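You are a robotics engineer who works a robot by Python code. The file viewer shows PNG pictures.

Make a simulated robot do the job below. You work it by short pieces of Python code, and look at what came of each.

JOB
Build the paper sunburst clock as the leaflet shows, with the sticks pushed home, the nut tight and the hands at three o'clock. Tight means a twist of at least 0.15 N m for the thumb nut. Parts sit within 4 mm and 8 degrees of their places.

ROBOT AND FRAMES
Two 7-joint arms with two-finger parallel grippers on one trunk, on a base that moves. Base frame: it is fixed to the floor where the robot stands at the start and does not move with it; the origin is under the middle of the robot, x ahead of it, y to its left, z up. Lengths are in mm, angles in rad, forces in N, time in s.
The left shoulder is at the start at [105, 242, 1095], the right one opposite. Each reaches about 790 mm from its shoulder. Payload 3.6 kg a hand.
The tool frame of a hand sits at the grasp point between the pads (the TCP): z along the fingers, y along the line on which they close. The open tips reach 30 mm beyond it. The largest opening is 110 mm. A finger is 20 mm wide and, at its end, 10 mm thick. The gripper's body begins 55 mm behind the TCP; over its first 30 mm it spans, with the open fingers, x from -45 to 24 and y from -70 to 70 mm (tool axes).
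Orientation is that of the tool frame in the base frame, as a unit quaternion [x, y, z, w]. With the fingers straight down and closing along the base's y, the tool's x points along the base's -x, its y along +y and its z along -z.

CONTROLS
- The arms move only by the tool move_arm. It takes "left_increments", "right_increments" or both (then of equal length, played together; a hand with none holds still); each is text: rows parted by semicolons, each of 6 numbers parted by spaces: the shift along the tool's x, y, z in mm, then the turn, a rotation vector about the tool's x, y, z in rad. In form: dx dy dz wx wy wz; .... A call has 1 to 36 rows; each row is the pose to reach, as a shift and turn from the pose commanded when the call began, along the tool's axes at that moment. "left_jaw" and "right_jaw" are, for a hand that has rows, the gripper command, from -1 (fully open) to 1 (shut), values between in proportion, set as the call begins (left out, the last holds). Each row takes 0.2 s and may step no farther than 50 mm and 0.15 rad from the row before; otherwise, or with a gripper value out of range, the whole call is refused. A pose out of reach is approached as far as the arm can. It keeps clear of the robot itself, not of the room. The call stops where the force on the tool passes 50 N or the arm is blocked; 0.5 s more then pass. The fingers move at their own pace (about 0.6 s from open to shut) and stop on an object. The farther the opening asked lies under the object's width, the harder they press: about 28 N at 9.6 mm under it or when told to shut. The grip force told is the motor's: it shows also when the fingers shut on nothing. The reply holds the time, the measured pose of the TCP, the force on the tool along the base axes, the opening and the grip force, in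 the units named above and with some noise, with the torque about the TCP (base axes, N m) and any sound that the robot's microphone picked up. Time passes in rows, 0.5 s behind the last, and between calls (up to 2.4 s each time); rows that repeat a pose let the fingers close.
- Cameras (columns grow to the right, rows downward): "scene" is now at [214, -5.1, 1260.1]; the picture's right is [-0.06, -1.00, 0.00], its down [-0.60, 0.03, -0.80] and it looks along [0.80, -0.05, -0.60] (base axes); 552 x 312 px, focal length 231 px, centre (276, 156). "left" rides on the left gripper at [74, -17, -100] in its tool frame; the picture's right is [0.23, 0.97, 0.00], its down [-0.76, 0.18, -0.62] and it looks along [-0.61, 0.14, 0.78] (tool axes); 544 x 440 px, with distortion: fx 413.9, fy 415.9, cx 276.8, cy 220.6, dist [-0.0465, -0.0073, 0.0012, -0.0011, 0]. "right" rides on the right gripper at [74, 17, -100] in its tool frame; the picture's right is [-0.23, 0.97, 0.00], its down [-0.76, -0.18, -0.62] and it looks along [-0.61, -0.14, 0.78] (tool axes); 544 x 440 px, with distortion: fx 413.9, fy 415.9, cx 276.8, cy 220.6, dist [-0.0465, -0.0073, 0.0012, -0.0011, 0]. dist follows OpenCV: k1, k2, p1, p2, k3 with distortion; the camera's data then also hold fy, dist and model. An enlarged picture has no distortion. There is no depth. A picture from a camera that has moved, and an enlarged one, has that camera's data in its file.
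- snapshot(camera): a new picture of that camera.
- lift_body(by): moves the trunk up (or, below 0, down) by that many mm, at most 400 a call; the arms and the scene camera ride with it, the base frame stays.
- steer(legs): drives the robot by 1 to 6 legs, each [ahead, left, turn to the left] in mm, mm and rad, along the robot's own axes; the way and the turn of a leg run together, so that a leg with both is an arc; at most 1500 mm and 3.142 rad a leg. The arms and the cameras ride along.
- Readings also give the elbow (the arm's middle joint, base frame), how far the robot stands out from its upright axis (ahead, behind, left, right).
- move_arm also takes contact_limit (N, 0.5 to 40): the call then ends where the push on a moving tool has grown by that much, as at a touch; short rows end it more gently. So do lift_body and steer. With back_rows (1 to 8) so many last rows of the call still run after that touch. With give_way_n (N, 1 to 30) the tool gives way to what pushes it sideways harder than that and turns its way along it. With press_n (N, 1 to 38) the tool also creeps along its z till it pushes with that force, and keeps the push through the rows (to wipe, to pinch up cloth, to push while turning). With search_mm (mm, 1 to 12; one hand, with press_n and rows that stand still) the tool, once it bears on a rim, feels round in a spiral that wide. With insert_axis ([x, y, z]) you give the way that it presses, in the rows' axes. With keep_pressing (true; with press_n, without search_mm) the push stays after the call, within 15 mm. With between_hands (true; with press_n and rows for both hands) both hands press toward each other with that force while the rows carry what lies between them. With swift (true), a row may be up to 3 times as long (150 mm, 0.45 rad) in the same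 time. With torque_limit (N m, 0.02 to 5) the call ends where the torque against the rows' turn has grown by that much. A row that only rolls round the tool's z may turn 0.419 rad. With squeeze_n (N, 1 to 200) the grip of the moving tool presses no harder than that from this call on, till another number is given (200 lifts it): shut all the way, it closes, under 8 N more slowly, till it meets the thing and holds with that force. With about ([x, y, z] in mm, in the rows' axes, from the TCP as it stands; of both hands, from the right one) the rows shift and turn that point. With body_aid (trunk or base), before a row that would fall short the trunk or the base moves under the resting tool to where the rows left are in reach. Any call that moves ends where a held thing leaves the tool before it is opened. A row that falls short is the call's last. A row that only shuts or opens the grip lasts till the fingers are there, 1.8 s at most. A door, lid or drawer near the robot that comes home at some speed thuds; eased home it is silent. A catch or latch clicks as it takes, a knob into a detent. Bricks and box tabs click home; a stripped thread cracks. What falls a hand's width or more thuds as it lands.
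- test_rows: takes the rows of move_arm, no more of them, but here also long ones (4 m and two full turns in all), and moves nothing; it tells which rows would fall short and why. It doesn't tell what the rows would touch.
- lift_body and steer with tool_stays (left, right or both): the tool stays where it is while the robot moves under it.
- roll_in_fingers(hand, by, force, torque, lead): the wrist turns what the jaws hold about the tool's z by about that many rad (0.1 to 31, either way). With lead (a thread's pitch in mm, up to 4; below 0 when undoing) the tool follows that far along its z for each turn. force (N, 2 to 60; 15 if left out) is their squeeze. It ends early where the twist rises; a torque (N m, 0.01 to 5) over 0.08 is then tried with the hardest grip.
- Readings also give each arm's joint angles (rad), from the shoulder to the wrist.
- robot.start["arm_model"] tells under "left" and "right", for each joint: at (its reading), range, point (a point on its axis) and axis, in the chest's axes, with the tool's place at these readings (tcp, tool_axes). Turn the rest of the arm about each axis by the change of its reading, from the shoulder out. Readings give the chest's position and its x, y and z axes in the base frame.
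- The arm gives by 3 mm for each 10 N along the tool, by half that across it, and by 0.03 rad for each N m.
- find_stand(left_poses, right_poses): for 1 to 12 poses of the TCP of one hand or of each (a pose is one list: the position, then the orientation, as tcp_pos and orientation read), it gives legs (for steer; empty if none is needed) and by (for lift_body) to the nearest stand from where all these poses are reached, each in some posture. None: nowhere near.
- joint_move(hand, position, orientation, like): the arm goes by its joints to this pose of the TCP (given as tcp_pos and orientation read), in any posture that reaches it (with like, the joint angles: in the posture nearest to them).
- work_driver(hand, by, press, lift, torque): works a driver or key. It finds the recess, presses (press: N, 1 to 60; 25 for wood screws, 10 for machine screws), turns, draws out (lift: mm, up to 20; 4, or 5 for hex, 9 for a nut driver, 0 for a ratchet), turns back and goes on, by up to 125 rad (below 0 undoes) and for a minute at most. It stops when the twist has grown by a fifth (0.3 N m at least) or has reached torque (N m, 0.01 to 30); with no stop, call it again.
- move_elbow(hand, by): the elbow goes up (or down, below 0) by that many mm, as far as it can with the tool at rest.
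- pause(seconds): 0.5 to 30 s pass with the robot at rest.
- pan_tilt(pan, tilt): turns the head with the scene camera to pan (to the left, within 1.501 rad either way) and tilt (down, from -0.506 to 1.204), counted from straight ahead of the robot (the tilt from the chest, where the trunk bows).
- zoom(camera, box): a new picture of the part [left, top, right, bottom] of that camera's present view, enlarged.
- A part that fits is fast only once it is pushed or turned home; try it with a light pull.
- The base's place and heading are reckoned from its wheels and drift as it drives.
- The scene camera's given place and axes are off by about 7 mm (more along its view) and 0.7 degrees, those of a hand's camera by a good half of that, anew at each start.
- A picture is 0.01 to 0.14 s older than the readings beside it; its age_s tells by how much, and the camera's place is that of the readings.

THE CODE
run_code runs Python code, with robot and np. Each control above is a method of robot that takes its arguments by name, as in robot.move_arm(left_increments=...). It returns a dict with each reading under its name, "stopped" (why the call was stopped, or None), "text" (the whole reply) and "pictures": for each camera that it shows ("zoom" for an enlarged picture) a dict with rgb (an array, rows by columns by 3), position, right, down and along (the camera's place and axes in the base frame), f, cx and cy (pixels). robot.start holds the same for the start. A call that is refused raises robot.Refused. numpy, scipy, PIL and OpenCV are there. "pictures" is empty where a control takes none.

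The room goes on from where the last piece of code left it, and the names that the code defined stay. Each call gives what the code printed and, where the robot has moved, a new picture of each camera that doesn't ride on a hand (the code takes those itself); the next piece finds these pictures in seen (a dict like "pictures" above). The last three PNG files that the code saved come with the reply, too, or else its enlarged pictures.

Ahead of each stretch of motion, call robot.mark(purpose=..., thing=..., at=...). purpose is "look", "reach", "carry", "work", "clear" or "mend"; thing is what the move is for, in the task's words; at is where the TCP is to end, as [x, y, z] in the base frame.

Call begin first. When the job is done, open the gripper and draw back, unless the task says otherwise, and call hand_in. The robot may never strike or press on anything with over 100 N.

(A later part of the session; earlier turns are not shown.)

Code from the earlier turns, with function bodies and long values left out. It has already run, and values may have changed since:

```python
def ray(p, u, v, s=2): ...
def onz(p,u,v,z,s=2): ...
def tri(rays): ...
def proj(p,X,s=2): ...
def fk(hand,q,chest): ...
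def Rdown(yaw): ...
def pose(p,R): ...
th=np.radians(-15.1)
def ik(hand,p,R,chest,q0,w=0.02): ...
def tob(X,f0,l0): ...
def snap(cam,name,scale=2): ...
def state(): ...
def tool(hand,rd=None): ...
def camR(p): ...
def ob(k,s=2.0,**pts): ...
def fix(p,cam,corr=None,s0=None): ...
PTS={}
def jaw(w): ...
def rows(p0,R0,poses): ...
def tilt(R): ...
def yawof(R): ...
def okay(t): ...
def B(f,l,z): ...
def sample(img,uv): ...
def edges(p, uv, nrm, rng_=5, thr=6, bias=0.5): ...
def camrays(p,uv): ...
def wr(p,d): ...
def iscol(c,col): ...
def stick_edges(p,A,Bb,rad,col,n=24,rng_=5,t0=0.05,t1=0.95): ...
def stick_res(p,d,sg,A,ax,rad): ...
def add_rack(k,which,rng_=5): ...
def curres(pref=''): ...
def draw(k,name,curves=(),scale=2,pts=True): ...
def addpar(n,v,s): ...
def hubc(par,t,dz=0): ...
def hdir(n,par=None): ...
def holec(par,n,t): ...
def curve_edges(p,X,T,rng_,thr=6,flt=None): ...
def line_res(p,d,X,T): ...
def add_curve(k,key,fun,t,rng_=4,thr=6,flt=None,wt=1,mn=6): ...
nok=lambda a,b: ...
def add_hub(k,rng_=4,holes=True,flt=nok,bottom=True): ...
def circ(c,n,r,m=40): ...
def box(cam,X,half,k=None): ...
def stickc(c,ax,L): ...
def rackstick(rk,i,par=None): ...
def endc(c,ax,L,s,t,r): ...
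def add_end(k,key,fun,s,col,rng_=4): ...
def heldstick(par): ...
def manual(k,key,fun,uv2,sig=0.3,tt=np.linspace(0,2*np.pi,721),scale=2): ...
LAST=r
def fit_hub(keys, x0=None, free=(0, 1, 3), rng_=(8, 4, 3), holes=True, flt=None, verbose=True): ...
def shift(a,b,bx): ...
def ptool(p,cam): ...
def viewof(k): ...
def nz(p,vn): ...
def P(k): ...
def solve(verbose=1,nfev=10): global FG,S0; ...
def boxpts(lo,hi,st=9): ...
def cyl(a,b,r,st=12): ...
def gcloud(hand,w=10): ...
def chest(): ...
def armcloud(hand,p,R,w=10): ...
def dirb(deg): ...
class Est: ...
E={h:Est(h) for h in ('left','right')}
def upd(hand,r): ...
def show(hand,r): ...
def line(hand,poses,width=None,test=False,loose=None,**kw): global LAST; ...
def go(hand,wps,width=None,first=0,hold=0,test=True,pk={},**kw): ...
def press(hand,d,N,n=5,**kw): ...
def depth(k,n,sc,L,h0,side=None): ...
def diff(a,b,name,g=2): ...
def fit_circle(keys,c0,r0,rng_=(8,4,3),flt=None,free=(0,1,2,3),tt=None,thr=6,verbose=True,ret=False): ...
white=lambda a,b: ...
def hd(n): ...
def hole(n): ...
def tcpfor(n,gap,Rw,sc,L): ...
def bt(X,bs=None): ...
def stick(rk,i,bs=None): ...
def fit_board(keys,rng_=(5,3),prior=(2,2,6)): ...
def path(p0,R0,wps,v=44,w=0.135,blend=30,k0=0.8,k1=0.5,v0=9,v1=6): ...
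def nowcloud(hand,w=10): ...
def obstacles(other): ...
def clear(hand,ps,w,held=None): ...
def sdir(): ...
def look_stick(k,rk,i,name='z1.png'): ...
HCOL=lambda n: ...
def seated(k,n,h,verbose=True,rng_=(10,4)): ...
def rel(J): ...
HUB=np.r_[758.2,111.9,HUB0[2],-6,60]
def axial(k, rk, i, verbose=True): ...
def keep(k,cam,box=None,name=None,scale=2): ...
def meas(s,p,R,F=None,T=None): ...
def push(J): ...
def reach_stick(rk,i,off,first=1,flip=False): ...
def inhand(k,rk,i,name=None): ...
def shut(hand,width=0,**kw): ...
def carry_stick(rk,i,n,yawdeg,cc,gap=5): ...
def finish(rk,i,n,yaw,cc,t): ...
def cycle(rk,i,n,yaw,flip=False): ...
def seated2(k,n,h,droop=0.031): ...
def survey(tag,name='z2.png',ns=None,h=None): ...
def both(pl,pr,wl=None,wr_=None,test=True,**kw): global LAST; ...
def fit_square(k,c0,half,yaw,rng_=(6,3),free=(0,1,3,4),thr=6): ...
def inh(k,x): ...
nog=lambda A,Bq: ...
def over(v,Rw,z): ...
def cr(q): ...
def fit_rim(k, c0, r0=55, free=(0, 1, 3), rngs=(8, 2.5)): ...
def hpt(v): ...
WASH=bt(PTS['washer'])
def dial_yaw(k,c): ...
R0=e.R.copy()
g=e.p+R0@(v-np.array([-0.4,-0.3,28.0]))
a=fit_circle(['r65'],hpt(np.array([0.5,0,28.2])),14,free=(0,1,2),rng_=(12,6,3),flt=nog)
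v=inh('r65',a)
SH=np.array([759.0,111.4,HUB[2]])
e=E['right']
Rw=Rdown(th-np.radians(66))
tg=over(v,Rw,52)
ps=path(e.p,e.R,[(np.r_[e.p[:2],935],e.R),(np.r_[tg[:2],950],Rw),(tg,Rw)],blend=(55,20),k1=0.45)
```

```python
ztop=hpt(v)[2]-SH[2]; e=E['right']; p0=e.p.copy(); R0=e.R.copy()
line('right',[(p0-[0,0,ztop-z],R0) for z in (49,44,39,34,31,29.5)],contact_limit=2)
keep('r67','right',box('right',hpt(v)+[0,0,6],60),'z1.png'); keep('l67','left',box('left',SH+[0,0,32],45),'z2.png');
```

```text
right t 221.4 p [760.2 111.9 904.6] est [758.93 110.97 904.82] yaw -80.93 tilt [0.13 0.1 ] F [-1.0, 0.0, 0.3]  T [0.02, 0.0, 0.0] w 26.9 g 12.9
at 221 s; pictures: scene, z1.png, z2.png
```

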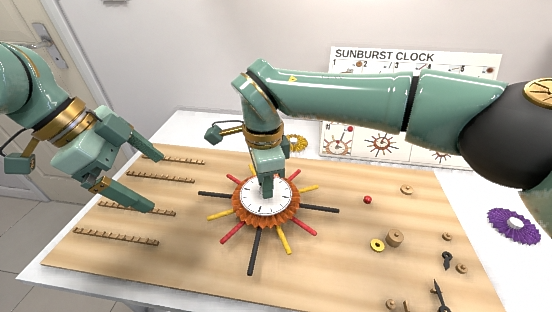

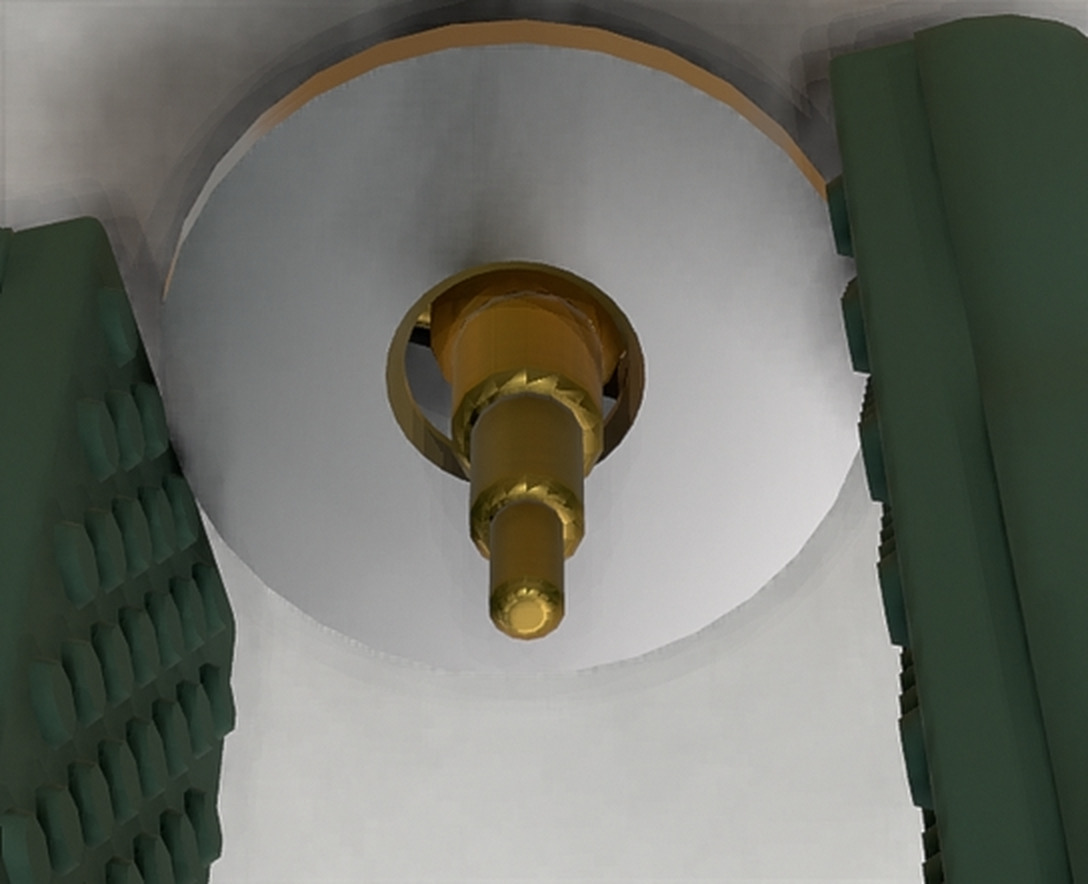

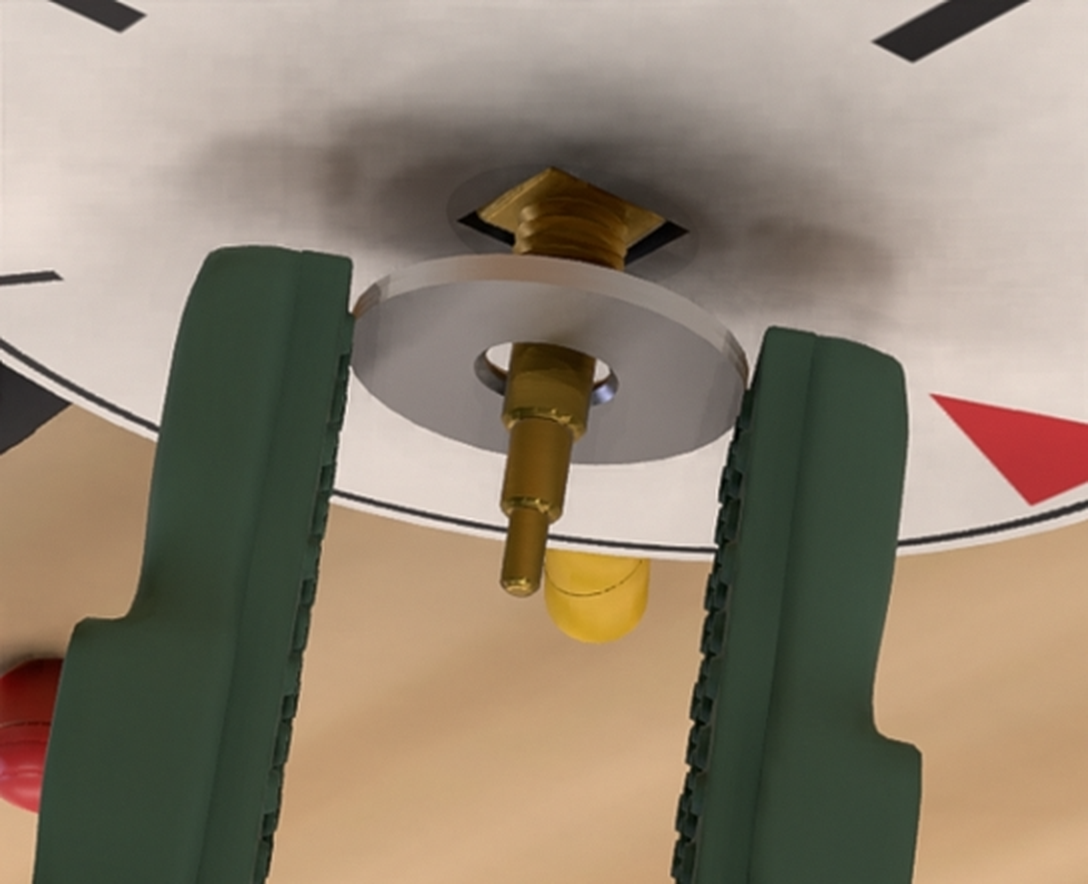

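```python
A,_=tri([ray(P('r67'),516.5,376),ray(P('l67'),547,375)])
for q1,q2 in (((527,432),(544,421)),((527,614),(520,588))):
    Bq,rb=tri([ray(P('r67'),*q1),ray(P('l67'),*q2)]); print(Bq-A,rb)
d=tri([ray(P('r67'),527,432),ray(P('l67'),544,421)])[0]-A; dp=Bq-A; ztop=45.4-dp[2]; print(ztop)
d=0.6*d+0.4*dp
e=E['right']; p0=e.p+[d[0],d[1],0]; R0=e.R.copy()
line('right',[(p0-[0,0,ztop-z],R0) for z in (ztop-0.3,27.5,25.5,23,21,19.7,18.7,17.9,17.2)],contact_limit=3)
keep('r68','right',box('right',hpt(v)+[0,0,6],70),'z1.png'); keep('l68','left',box('left',SH+[0,0,25],60),'z2.png');
```

```text
[ 0.39 -0.72  3.22] [0.59, 0.59]
[ 0.45 -0.86 16.14] [0.63, 0.63]
29.26267482222388
right t 223.9 p [759.4 111.1 893.8] est [759.51 110.38 894.12] yaw -80.91 tilt [0.15 0.11] F [-1.2, 0.8, 1.4]  T [-0.02, 0.02, -0.01] w 26.9 g 13.2
    ["stopped in row 9 (right hand): the force on the tool changed by as much as was asked; the commanded pose now lies on the row's line, as far along as the tool got"]
at 224 s; pictures: scene, z1.png, z2.png
```

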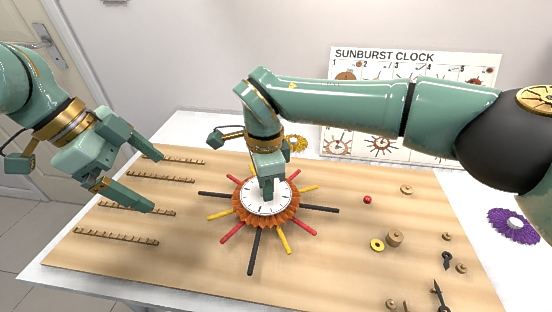

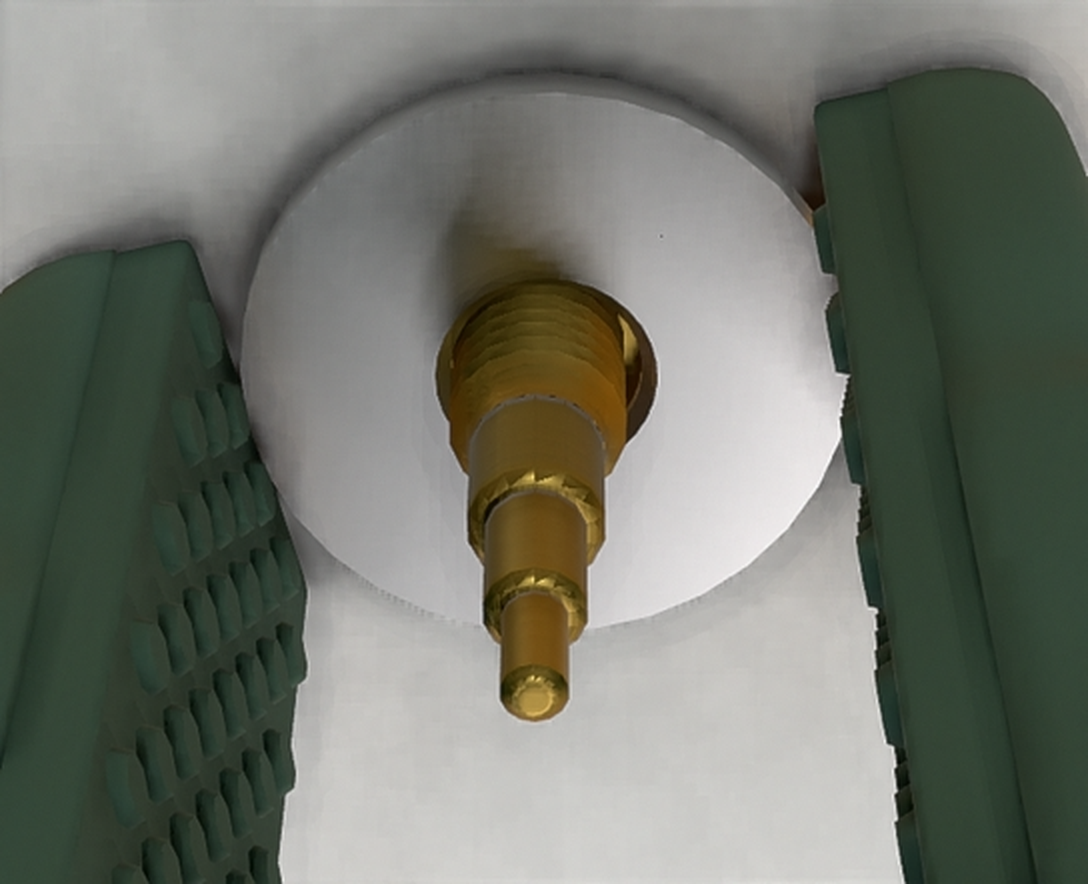

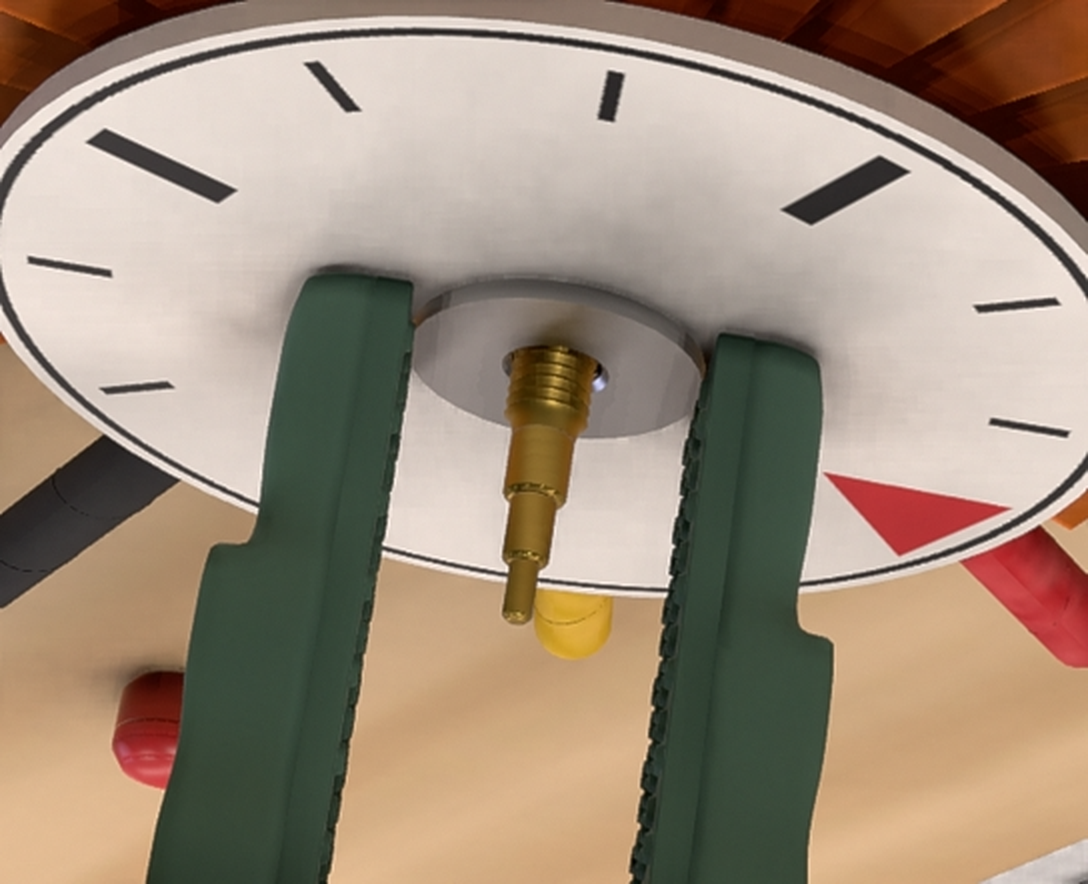

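```python
import inspect
print(E['right'].p, np.degrees(yawof(E['right'].R)), E['left'].p)
print(LAST['text'])
print(PTS)
```

```text
[759.51 110.38 894.12] -80.91413460533428 [733.07 318.74 975.04]
time_s: 223.9
left_tcp_pos: [734.3, 318.5, 975.5]
left_orientation: [0.643, 0.726, -0.161, 0.183]
left_force: [0.3, -0.1, 0.5]
left_wrist_torque: [0.01, 0.03, 0.01]
left_grip_width: 109.9
left_grasp_force: 0.0
left_joint angles: [1.911, 1.344, -1.508, 2.131, 2.29, -1.47, 0.012]
left_elbow: [558.6, 644.9, 1105.1]
right_tcp_pos: [759.4, 111.1, 893.8]
right_orientation: [0.649, 0.761, 0.0, -0.002]
right_force: [-1.2, 0.8, 1.4]
right_wrist_torque: [-0.02, 0.02, -0.01]
right_grip_width: 26.9
right_grasp_force: 13.2
right_joint angles: [1.929, -0.112, -1.785, 1.129, -1.88, 1.698, -1.297]
right_elbow: [572.5, -107.5, 1121.9]
right joints allow a turn about the tool's z of: [4.538, -1.745]
trunk travel left (down, up): [-211.0, 552.0]
robot x, y, heading: [218.6, 175.2, -0.263]
stands out: [599.0, 323.0, 606.0, 301.0]
chest position: [303.0, 151.1, 1097.3]
chest axes: [[0.9379, -0.2514, -0.2391], [0.2588, 0.9659, -0.0002], [0.231, -0.0617, 0.971]]
head pan, tilt: [0.15, 0.7]
stopped in row 9 (right hand): the force on the tool changed by as much as was asked; the commanded pose now lies on the row's line, as far along as the tool got
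{'bFL': array([1040.87,  448.44,  810.2 ]), 'bFR': array([ 823.8 , -343.41,  810.21]), 'dialc': array([ 642.86, -132.93,  836.52]), 'h4': array([710.37,  72.57, 838.73]), 'h5': array([694.88,  99.22, 838.76]), 'h6': array([695.45, 130.25, 838.83]), 'h7': array([711.42, 156.9 , 838.74]), 'hourhole': array([ 601.39, -219.51,  817.27]), 'kF1': array([840.39, 341.01, 824.43]), 'kF5': array([873.77, 464.37, 824.45]), 'minpeg': array([ 513.78, -149.28,  825.04]), 'mintip': array([ 560.85, -162.34,  824.8 ]), 'nut': array([557.34, -40.74, 818.77]), 'peg1': array([535.78, -71.86, 823.83]), 'peg2': array([ 637.75, -245.96,  823.67]), 'peg3': array([ 575.19, -228.29,  824.49]), 'rF0': array([846.08, 306.12, 824.39]), 'rF4': array([879.46, 429.4 , 824.42]), 'ros': array([ 764.59, -229.7 ,  833.53]), 'shaft': array([752.32, 114.21, 892.9 ]), 'tabH': array([835.17,  91.46, 828.56]), 'tabL': array([846.94, 104.52, 829.28]), 'tabR': array([838.97,  73.56, 829.34]), 'tri0': array([ 674.86, -141.74,  836.71]), 'triL': array([ 693.56, -137.9 ,  836.32]), 'triR': array([ 689.11, -154.75,  836.37]), 'washer': array([ 814.81, -111.9 ,  813.34]), 'yF2': array([862.88, 367.93, 824.41]), 'yF3': array([871.39, 398.94, 824.41])}
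at 224 s; pictures: none, as the robot has not moved
```

```python
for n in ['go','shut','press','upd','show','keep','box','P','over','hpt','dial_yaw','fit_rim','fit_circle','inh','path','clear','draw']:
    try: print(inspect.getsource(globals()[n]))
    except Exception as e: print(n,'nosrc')
keep('a0','scene',None,'a0')
keep('a1','scene',[210,165,324,229],'a1')
keep('a2','left',box('left',SH+[0,0,20],70),'a2')
```

```text
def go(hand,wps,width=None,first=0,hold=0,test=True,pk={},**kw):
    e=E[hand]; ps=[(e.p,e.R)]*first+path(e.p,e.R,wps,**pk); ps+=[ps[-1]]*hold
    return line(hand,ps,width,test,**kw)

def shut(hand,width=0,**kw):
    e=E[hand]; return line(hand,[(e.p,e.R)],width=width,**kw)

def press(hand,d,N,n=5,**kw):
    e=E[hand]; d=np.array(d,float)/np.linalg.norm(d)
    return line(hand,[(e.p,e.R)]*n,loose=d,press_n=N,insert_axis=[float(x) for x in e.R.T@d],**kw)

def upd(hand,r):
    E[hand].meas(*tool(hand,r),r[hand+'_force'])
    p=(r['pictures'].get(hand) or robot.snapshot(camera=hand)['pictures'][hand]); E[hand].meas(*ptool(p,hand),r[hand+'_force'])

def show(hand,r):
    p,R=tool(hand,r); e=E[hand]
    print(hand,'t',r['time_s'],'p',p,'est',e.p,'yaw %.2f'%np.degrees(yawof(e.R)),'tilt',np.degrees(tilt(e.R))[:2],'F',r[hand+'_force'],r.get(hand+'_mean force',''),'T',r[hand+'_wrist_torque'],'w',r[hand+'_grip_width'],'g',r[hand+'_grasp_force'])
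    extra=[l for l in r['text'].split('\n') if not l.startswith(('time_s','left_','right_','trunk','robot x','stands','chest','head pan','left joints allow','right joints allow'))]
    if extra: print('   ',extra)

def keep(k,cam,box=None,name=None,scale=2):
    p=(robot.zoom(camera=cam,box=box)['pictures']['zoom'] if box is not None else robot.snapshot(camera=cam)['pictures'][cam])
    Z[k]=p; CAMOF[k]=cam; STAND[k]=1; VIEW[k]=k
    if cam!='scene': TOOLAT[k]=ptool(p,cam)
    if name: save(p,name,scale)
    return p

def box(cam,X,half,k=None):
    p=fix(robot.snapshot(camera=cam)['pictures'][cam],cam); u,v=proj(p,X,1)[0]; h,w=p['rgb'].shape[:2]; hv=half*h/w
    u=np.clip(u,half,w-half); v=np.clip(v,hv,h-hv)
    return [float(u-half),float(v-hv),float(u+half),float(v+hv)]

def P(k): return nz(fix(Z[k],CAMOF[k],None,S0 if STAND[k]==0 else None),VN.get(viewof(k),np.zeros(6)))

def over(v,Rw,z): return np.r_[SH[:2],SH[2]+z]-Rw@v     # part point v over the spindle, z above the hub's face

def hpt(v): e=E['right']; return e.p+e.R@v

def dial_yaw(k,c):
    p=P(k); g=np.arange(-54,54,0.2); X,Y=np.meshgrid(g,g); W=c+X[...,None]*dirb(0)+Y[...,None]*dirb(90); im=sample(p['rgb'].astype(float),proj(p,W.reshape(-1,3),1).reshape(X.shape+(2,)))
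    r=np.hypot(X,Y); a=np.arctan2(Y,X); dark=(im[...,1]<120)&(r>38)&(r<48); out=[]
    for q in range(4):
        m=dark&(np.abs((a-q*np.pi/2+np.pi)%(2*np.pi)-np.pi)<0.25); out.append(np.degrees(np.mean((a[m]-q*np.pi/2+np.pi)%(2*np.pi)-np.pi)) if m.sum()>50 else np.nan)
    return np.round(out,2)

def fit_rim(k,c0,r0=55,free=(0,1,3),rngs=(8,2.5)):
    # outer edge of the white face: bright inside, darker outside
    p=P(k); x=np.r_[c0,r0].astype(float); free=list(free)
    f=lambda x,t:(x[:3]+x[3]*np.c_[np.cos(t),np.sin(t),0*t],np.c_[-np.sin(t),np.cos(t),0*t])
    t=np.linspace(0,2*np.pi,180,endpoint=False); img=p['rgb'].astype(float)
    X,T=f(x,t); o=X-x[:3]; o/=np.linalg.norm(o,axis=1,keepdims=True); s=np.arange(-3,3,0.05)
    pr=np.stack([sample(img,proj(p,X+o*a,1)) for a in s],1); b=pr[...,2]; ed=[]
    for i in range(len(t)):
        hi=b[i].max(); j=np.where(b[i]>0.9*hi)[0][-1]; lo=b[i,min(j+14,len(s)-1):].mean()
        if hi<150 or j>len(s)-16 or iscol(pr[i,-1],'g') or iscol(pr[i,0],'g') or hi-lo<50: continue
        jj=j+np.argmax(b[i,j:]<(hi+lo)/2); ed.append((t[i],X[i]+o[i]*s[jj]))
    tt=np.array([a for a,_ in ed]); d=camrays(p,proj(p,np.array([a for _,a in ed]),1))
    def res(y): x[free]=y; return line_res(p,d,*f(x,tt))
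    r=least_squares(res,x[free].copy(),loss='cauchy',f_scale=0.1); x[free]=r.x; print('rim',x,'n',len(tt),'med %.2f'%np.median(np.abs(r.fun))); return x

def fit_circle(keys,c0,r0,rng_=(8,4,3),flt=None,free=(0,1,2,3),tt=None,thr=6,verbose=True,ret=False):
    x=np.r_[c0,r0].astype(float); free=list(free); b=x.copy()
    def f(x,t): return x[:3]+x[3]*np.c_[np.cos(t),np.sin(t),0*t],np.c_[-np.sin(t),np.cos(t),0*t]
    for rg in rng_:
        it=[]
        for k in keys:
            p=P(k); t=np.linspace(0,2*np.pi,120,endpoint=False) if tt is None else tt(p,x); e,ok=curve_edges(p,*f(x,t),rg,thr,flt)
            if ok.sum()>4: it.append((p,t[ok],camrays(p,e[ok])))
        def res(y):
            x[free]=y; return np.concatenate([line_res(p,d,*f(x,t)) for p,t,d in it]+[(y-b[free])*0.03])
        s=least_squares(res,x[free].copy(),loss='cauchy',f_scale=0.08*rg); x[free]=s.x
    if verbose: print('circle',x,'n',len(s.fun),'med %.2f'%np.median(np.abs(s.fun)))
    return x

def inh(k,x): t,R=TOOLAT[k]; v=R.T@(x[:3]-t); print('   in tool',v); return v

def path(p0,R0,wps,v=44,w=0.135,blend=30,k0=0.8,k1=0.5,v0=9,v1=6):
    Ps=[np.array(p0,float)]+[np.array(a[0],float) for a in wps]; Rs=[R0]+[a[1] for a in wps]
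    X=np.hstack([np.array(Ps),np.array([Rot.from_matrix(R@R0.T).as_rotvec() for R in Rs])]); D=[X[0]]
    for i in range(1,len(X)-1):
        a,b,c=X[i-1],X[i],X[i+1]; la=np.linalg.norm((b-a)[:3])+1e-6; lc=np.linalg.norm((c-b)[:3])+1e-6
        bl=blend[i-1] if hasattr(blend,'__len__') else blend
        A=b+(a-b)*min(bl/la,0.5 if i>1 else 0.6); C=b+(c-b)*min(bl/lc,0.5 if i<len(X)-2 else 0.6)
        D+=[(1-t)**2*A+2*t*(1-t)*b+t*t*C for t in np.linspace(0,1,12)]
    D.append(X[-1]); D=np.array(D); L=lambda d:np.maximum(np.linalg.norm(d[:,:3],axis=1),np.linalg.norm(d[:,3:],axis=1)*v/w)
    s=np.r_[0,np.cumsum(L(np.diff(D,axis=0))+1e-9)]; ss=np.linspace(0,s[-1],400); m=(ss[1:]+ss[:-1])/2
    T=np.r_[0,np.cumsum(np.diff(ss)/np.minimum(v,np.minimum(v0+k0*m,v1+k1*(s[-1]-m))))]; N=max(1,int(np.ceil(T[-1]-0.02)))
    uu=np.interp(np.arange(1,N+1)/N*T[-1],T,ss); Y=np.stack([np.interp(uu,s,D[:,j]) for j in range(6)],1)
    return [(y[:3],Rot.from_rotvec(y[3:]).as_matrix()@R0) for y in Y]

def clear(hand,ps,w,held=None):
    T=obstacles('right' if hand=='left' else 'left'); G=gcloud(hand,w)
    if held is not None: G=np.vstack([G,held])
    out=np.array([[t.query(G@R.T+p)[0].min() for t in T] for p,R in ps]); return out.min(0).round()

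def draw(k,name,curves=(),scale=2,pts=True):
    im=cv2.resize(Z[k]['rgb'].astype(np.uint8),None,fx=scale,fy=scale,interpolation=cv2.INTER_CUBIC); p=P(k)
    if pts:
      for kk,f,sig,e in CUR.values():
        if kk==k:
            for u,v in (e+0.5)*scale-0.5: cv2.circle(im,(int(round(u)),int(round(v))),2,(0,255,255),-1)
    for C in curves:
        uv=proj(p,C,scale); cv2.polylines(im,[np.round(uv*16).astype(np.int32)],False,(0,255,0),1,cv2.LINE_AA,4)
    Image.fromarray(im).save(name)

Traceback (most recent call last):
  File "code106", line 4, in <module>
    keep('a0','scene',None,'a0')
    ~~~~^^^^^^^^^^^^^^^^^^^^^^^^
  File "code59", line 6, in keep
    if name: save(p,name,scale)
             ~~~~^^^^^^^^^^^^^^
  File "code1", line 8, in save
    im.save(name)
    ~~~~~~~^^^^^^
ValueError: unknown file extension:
at 224 s; pictures: none, as the robot has not moved
```

```python
keep('a0','scene',None,'a0.png')
keep('a1','scene',[210,165,324,229],'a1.png')
keep('a2','left',box('left',SH+[0,0,20],70),'a2.png')
```

```text
at 224 s; pictures: a0.png, a1.png, a2.png
```

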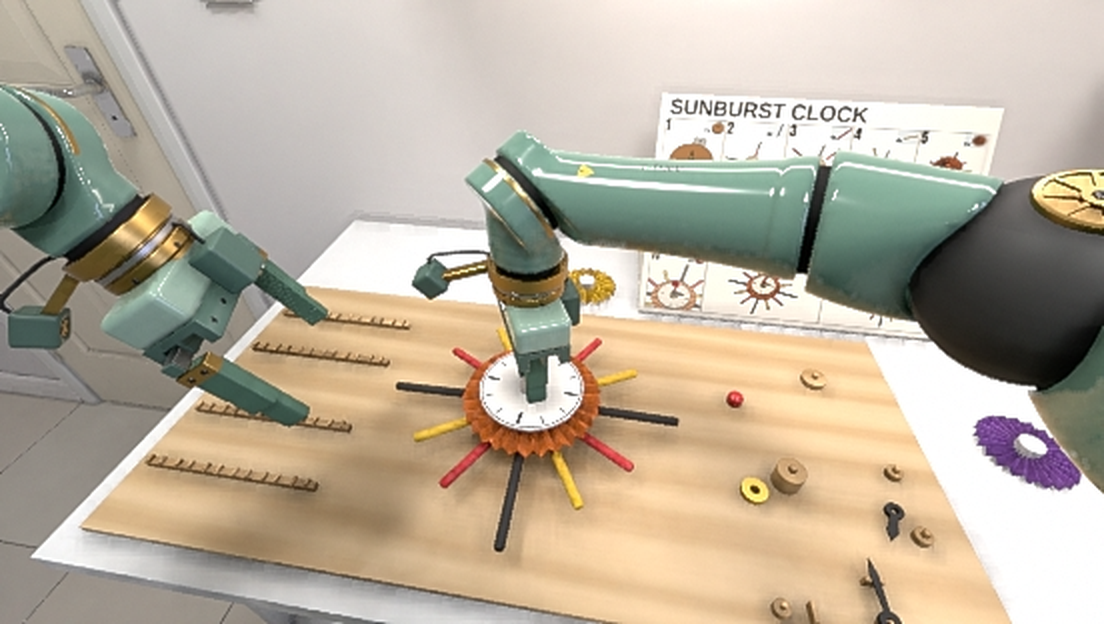

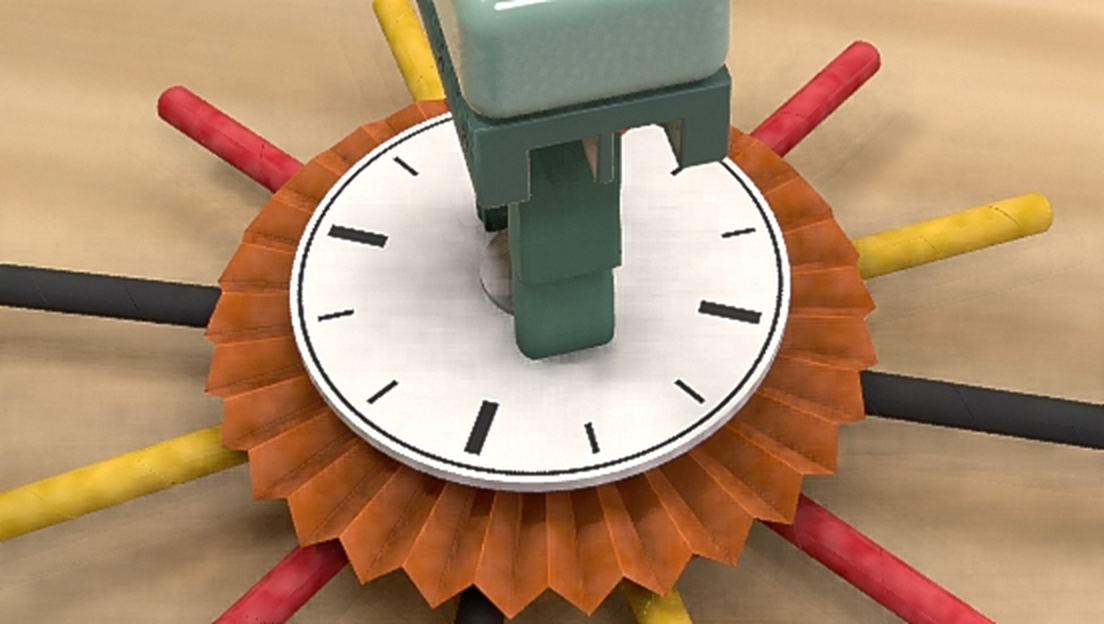

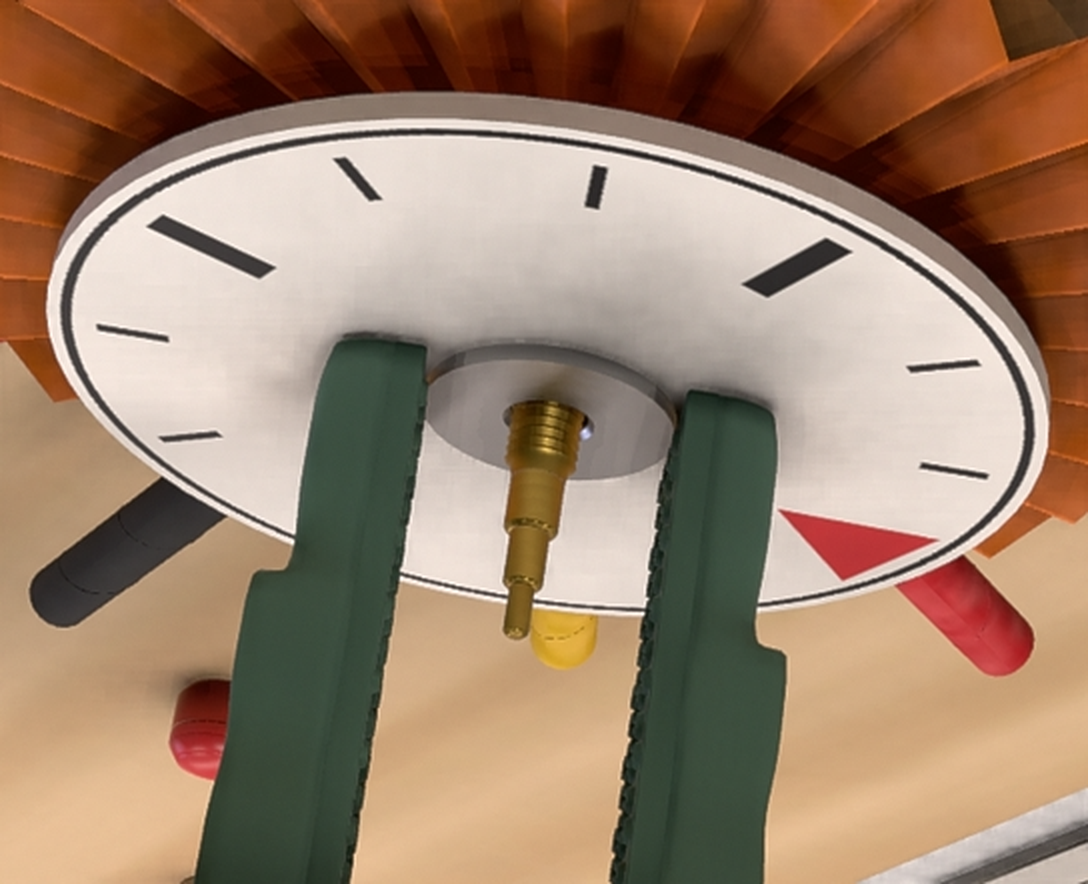

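```python
e=E['right']
robot.mark(purpose='mend',thing='dial',at=[float(x) for x in e.p])
y0=yawof(e.R)
ps=[(e.p,Rdown(y0+np.radians(a))) for a in (0,0,1.5,3.5,5.5,5.5)]
r=line('right',ps,loose=np.array([0,0,-1.0]),press_n=4)
keep('s1','scene',[210,165,324,229],'a1.png')
c=fit_rim('s1',SH+[0,0,16.5],free=(0,1)); print(dial_yaw('s1',c[:3]))
keep('a2','left',box('left',SH+[0,0,20],70),'a2.png')
```

```text
right t 225.2 p [759.5 111.  893.7] est [759.42 110.21 893.41] yaw -75.46 tilt [0.03 0.01] F [0.5, 1.8, 4.0]  T [0.02, 0.03, -0.01] w 26.9 g 13.0
rim [758.79 111.29 863.99  55.  ] n 149 med 0.18
[ 0.   -2.16 -2.19 -1.58]
at 225 s; pictures: scene, a1.png, a2.png
```

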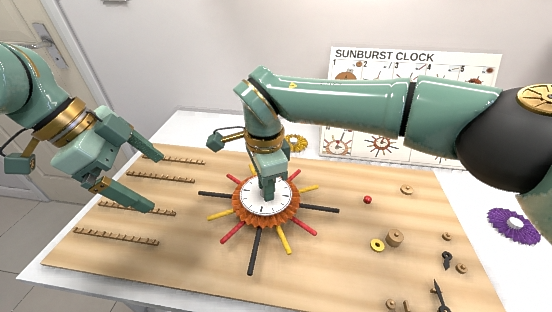

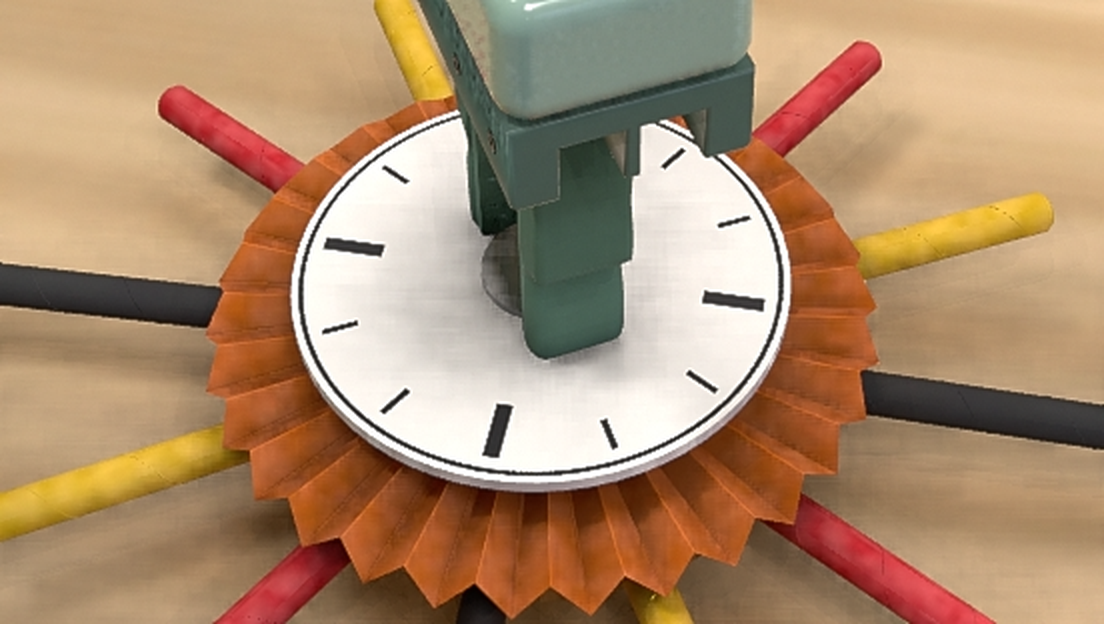

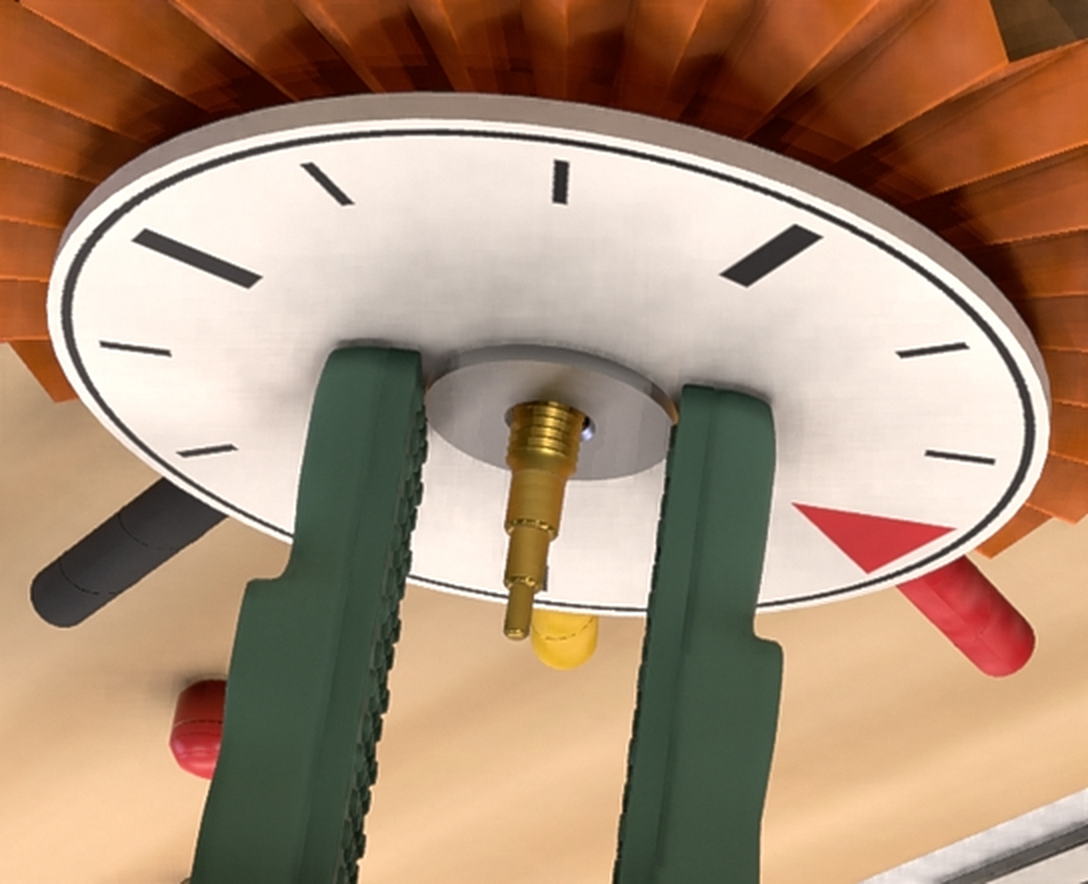

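```python
keep('n0','scene',[345,215,437,267],'a1.png')
p=P('n0')
print(onz(p,380,360,819))
```

```text
[640.36 -95.87 819.  ]
at 225 s; pictures: a1.png
```

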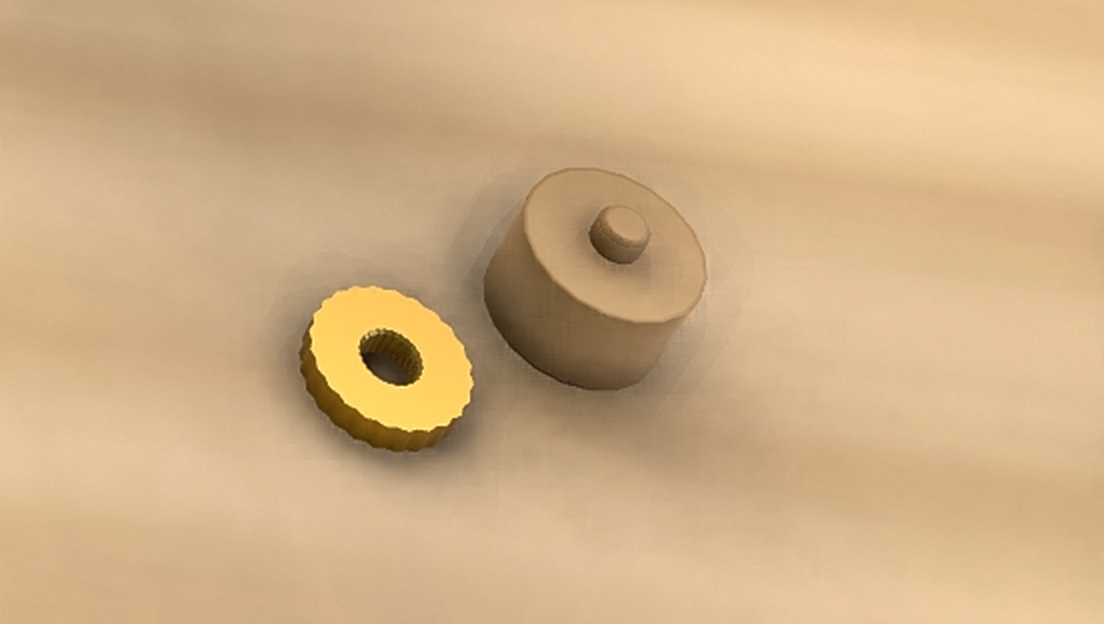

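```python
p=P('n0')
for z in (816,817,818,819):
    print(z,onz(p,391,358,z))
N0=onz(p,391,358,817)
x=fit_circle(['n0'],N0,13,rng_=(6,4),free=(0,1,3))
draw('n0','a1.png',[circ(x[:3],[0,0,1],x[3]),circ(x[:3]-[0,0,6],[0,0,1],x[3])],pts=False)
PO=onz(p,616,245,833); print(PO, np.linalg.norm((PO-x[:3])[:2]), np.degrees(np.arctan2(*(PO-x[:3])[1::-1])))
print(LAST['right_joint angles'])
```

```text
816 [641.95 -99.4  816.  ]
817 [641.46 -98.87 817.  ]
818 [640.98 -98.34 818.  ]
819 [640.49 -97.81 819.  ]
circle [641.67 -98.85 817.    12.6 ] n 123 med 0.10
[ 648.26 -135.88  833.  ] 37.610367003341395 -79.9142889127308
[1.932, -0.112, -1.791, 1.131, -1.871, 1.691, -1.382]
at 225 s; pictures: a1.png
```

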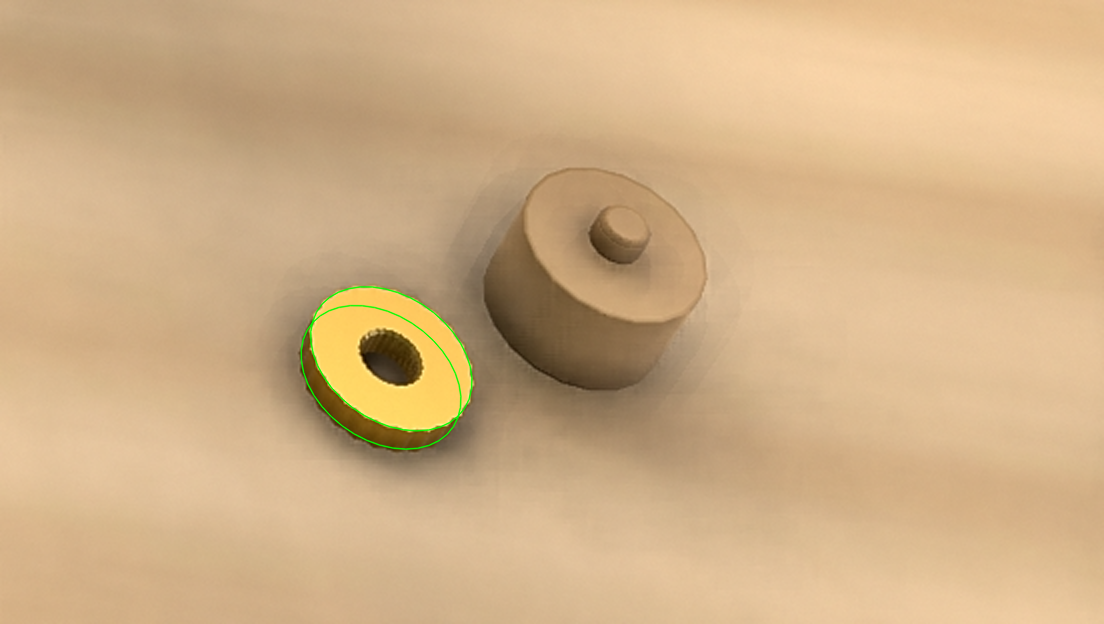

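```python
NUT=x[:3].copy(); e=E['right']
robot.mark(purpose='clear',thing='washer',at=[float(e.p[0]),float(e.p[1]),945.0])
r=line('right',[(e.p+[0,0,0.8],e.R)]*2,width=42,squeeze_n=200)
assert r['right_grip_width']>36
Rn=Rdown(np.radians(-76))
tgt=np.r_[NUT[:2],868]
robot.mark(purpose='reach',thing='thumb nut',at=[float(a) for a in np.r_[NUT[:2],842.6]])
wps=[(np.r_[e.p[:2],950],e.R),(np.r_[NUT[:2]+[15,30],935],Rn),(tgt,Rn)]
ps=path(e.p,e.R,wps,blend=[18,40]); print(len(ps)); print(np.array([p for p,_ in ps]).round())
r=line('right',ps,test=True)
keep('n1','right',box('right',NUT,70),'a1.png')
keep('a2','left',box('left',SH+[0,0,20],70),'a2.png')
```

```text
right t 226.8 p [759.3 110.6 893.8] est [759.33 110.1  894.44] yaw -75.52 tilt [0.08 0.03] F [0.9, 0.3, 1.6]  T [0.01, 0.0, 0.01] w 41.8 g 0.5
11
[[759. 110. 907.]
 [759. 110. 936.]
 [742.  80. 947.]
 [721.  43. 944.]
 [700.   6. 941.]
 [679. -30. 938.]
 [659. -65. 926.]
 [650. -83. 903.]
 [646. -91. 885.]
 [643. -96. 875.]
 [642. -99. 868.]]
right t 229.4 p [642.  -99.3 866.5] est [641.41 -99.37 867.87] yaw -76.07 tilt [-0.03  0.02] F [0.7, -0.1, 0.5]  T [0.02, -0.04, -0.01] w 41.8 g 0.0
at 229 s; pictures: scene, a1.png, a2.png
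```

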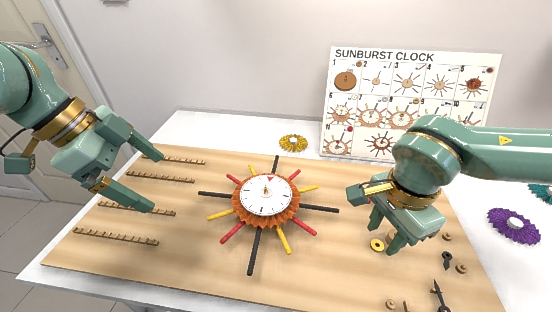

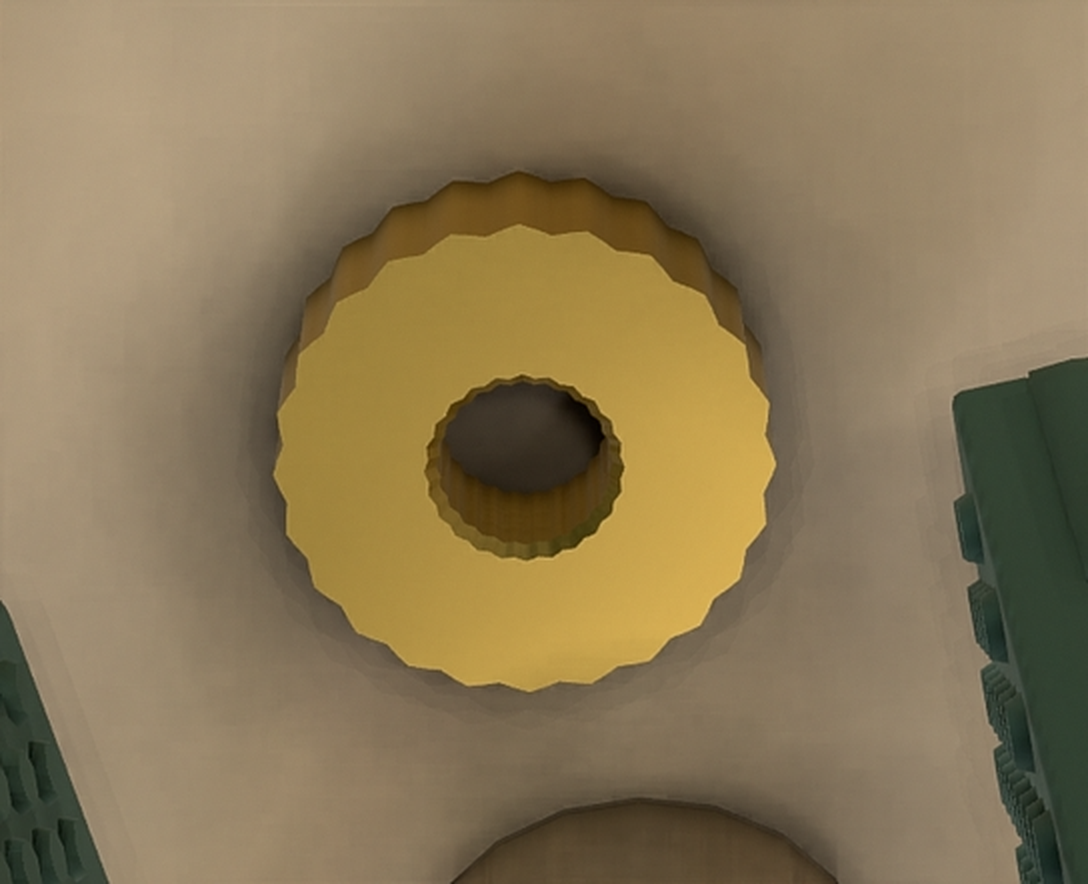

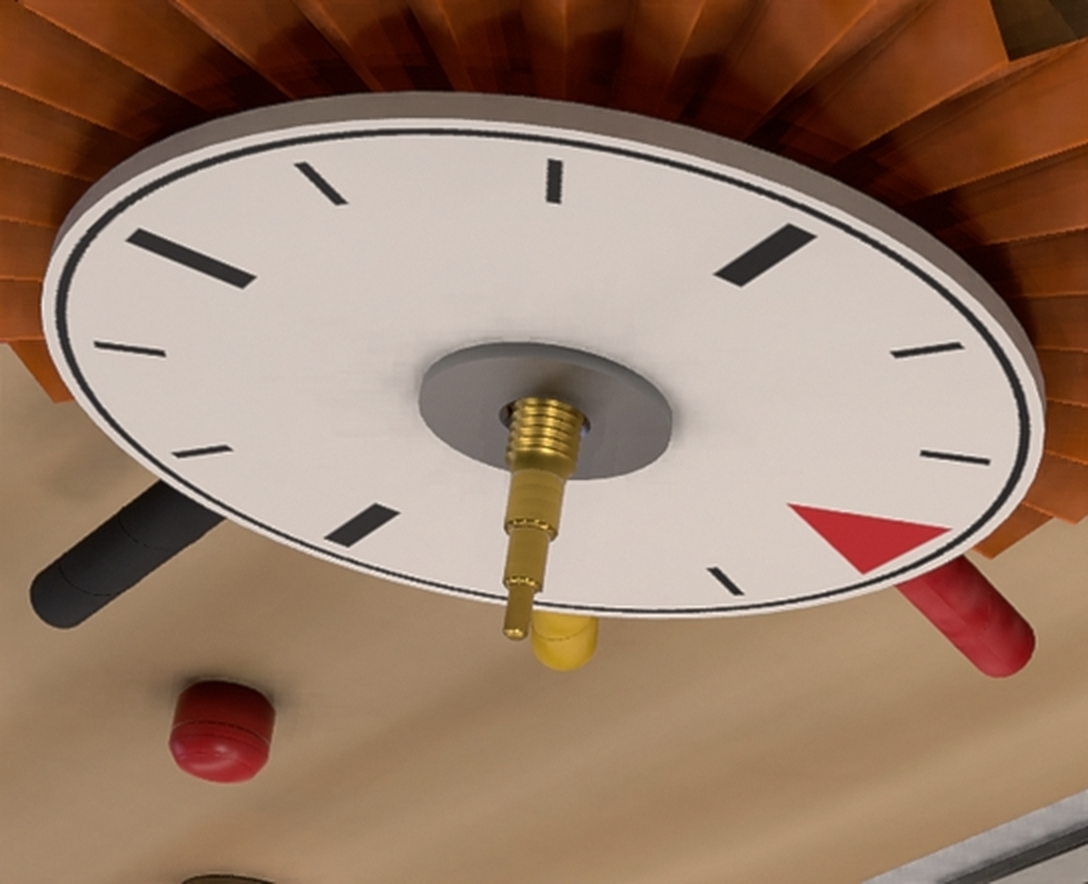

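```python
p=P('n1')
print('tri',tri([ray(p,524.5,467),ray(P('n0'),391,358)]))
for z in (816,817,818): print(onz(p,524.5,467,z))
xo=fit_circle(['n1'],onz(p,524.5,467,817),12.7,rng_=(10,6),free=(0,1,3))
xi=fit_circle(['n1'],onz(p,524.5,467,817),4.9,rng_=(5,3),free=(0,1,3))
# thickness from the near tooth
a=onz(p,521,224,817); 
for z in (810,810.5,811,811.5,812): print(z,onz(p,520,171,z)[:2]-a[:2])
inh('n1',xo)
keep('t0','left',box('left',SH+[0,0,32],36),'a2.png')
```

```text
tri (array([640.74, -98.66, 818.61]), [0.57, 0.57])
[ 640.71 -100.54  816.  ]
[ 640.7  -100.06  817.  ]
[640.7  -99.58 818.  ]
circle [ 640.68 -100.18  817.     12.8 ] n 123 med 0.11
circle [ 640.67 -100.18  817.      5.11] n 123 med 0.05
810 [-0.06  0.02]
810.5 [-0.06  0.2 ]
811 [-0.06  0.39]
811.5 [-0.07  0.58]
812 [-0.07  0.77]
   in tool [ 0.28  0.49 52.08]
at 229 s; pictures: a2.png
```

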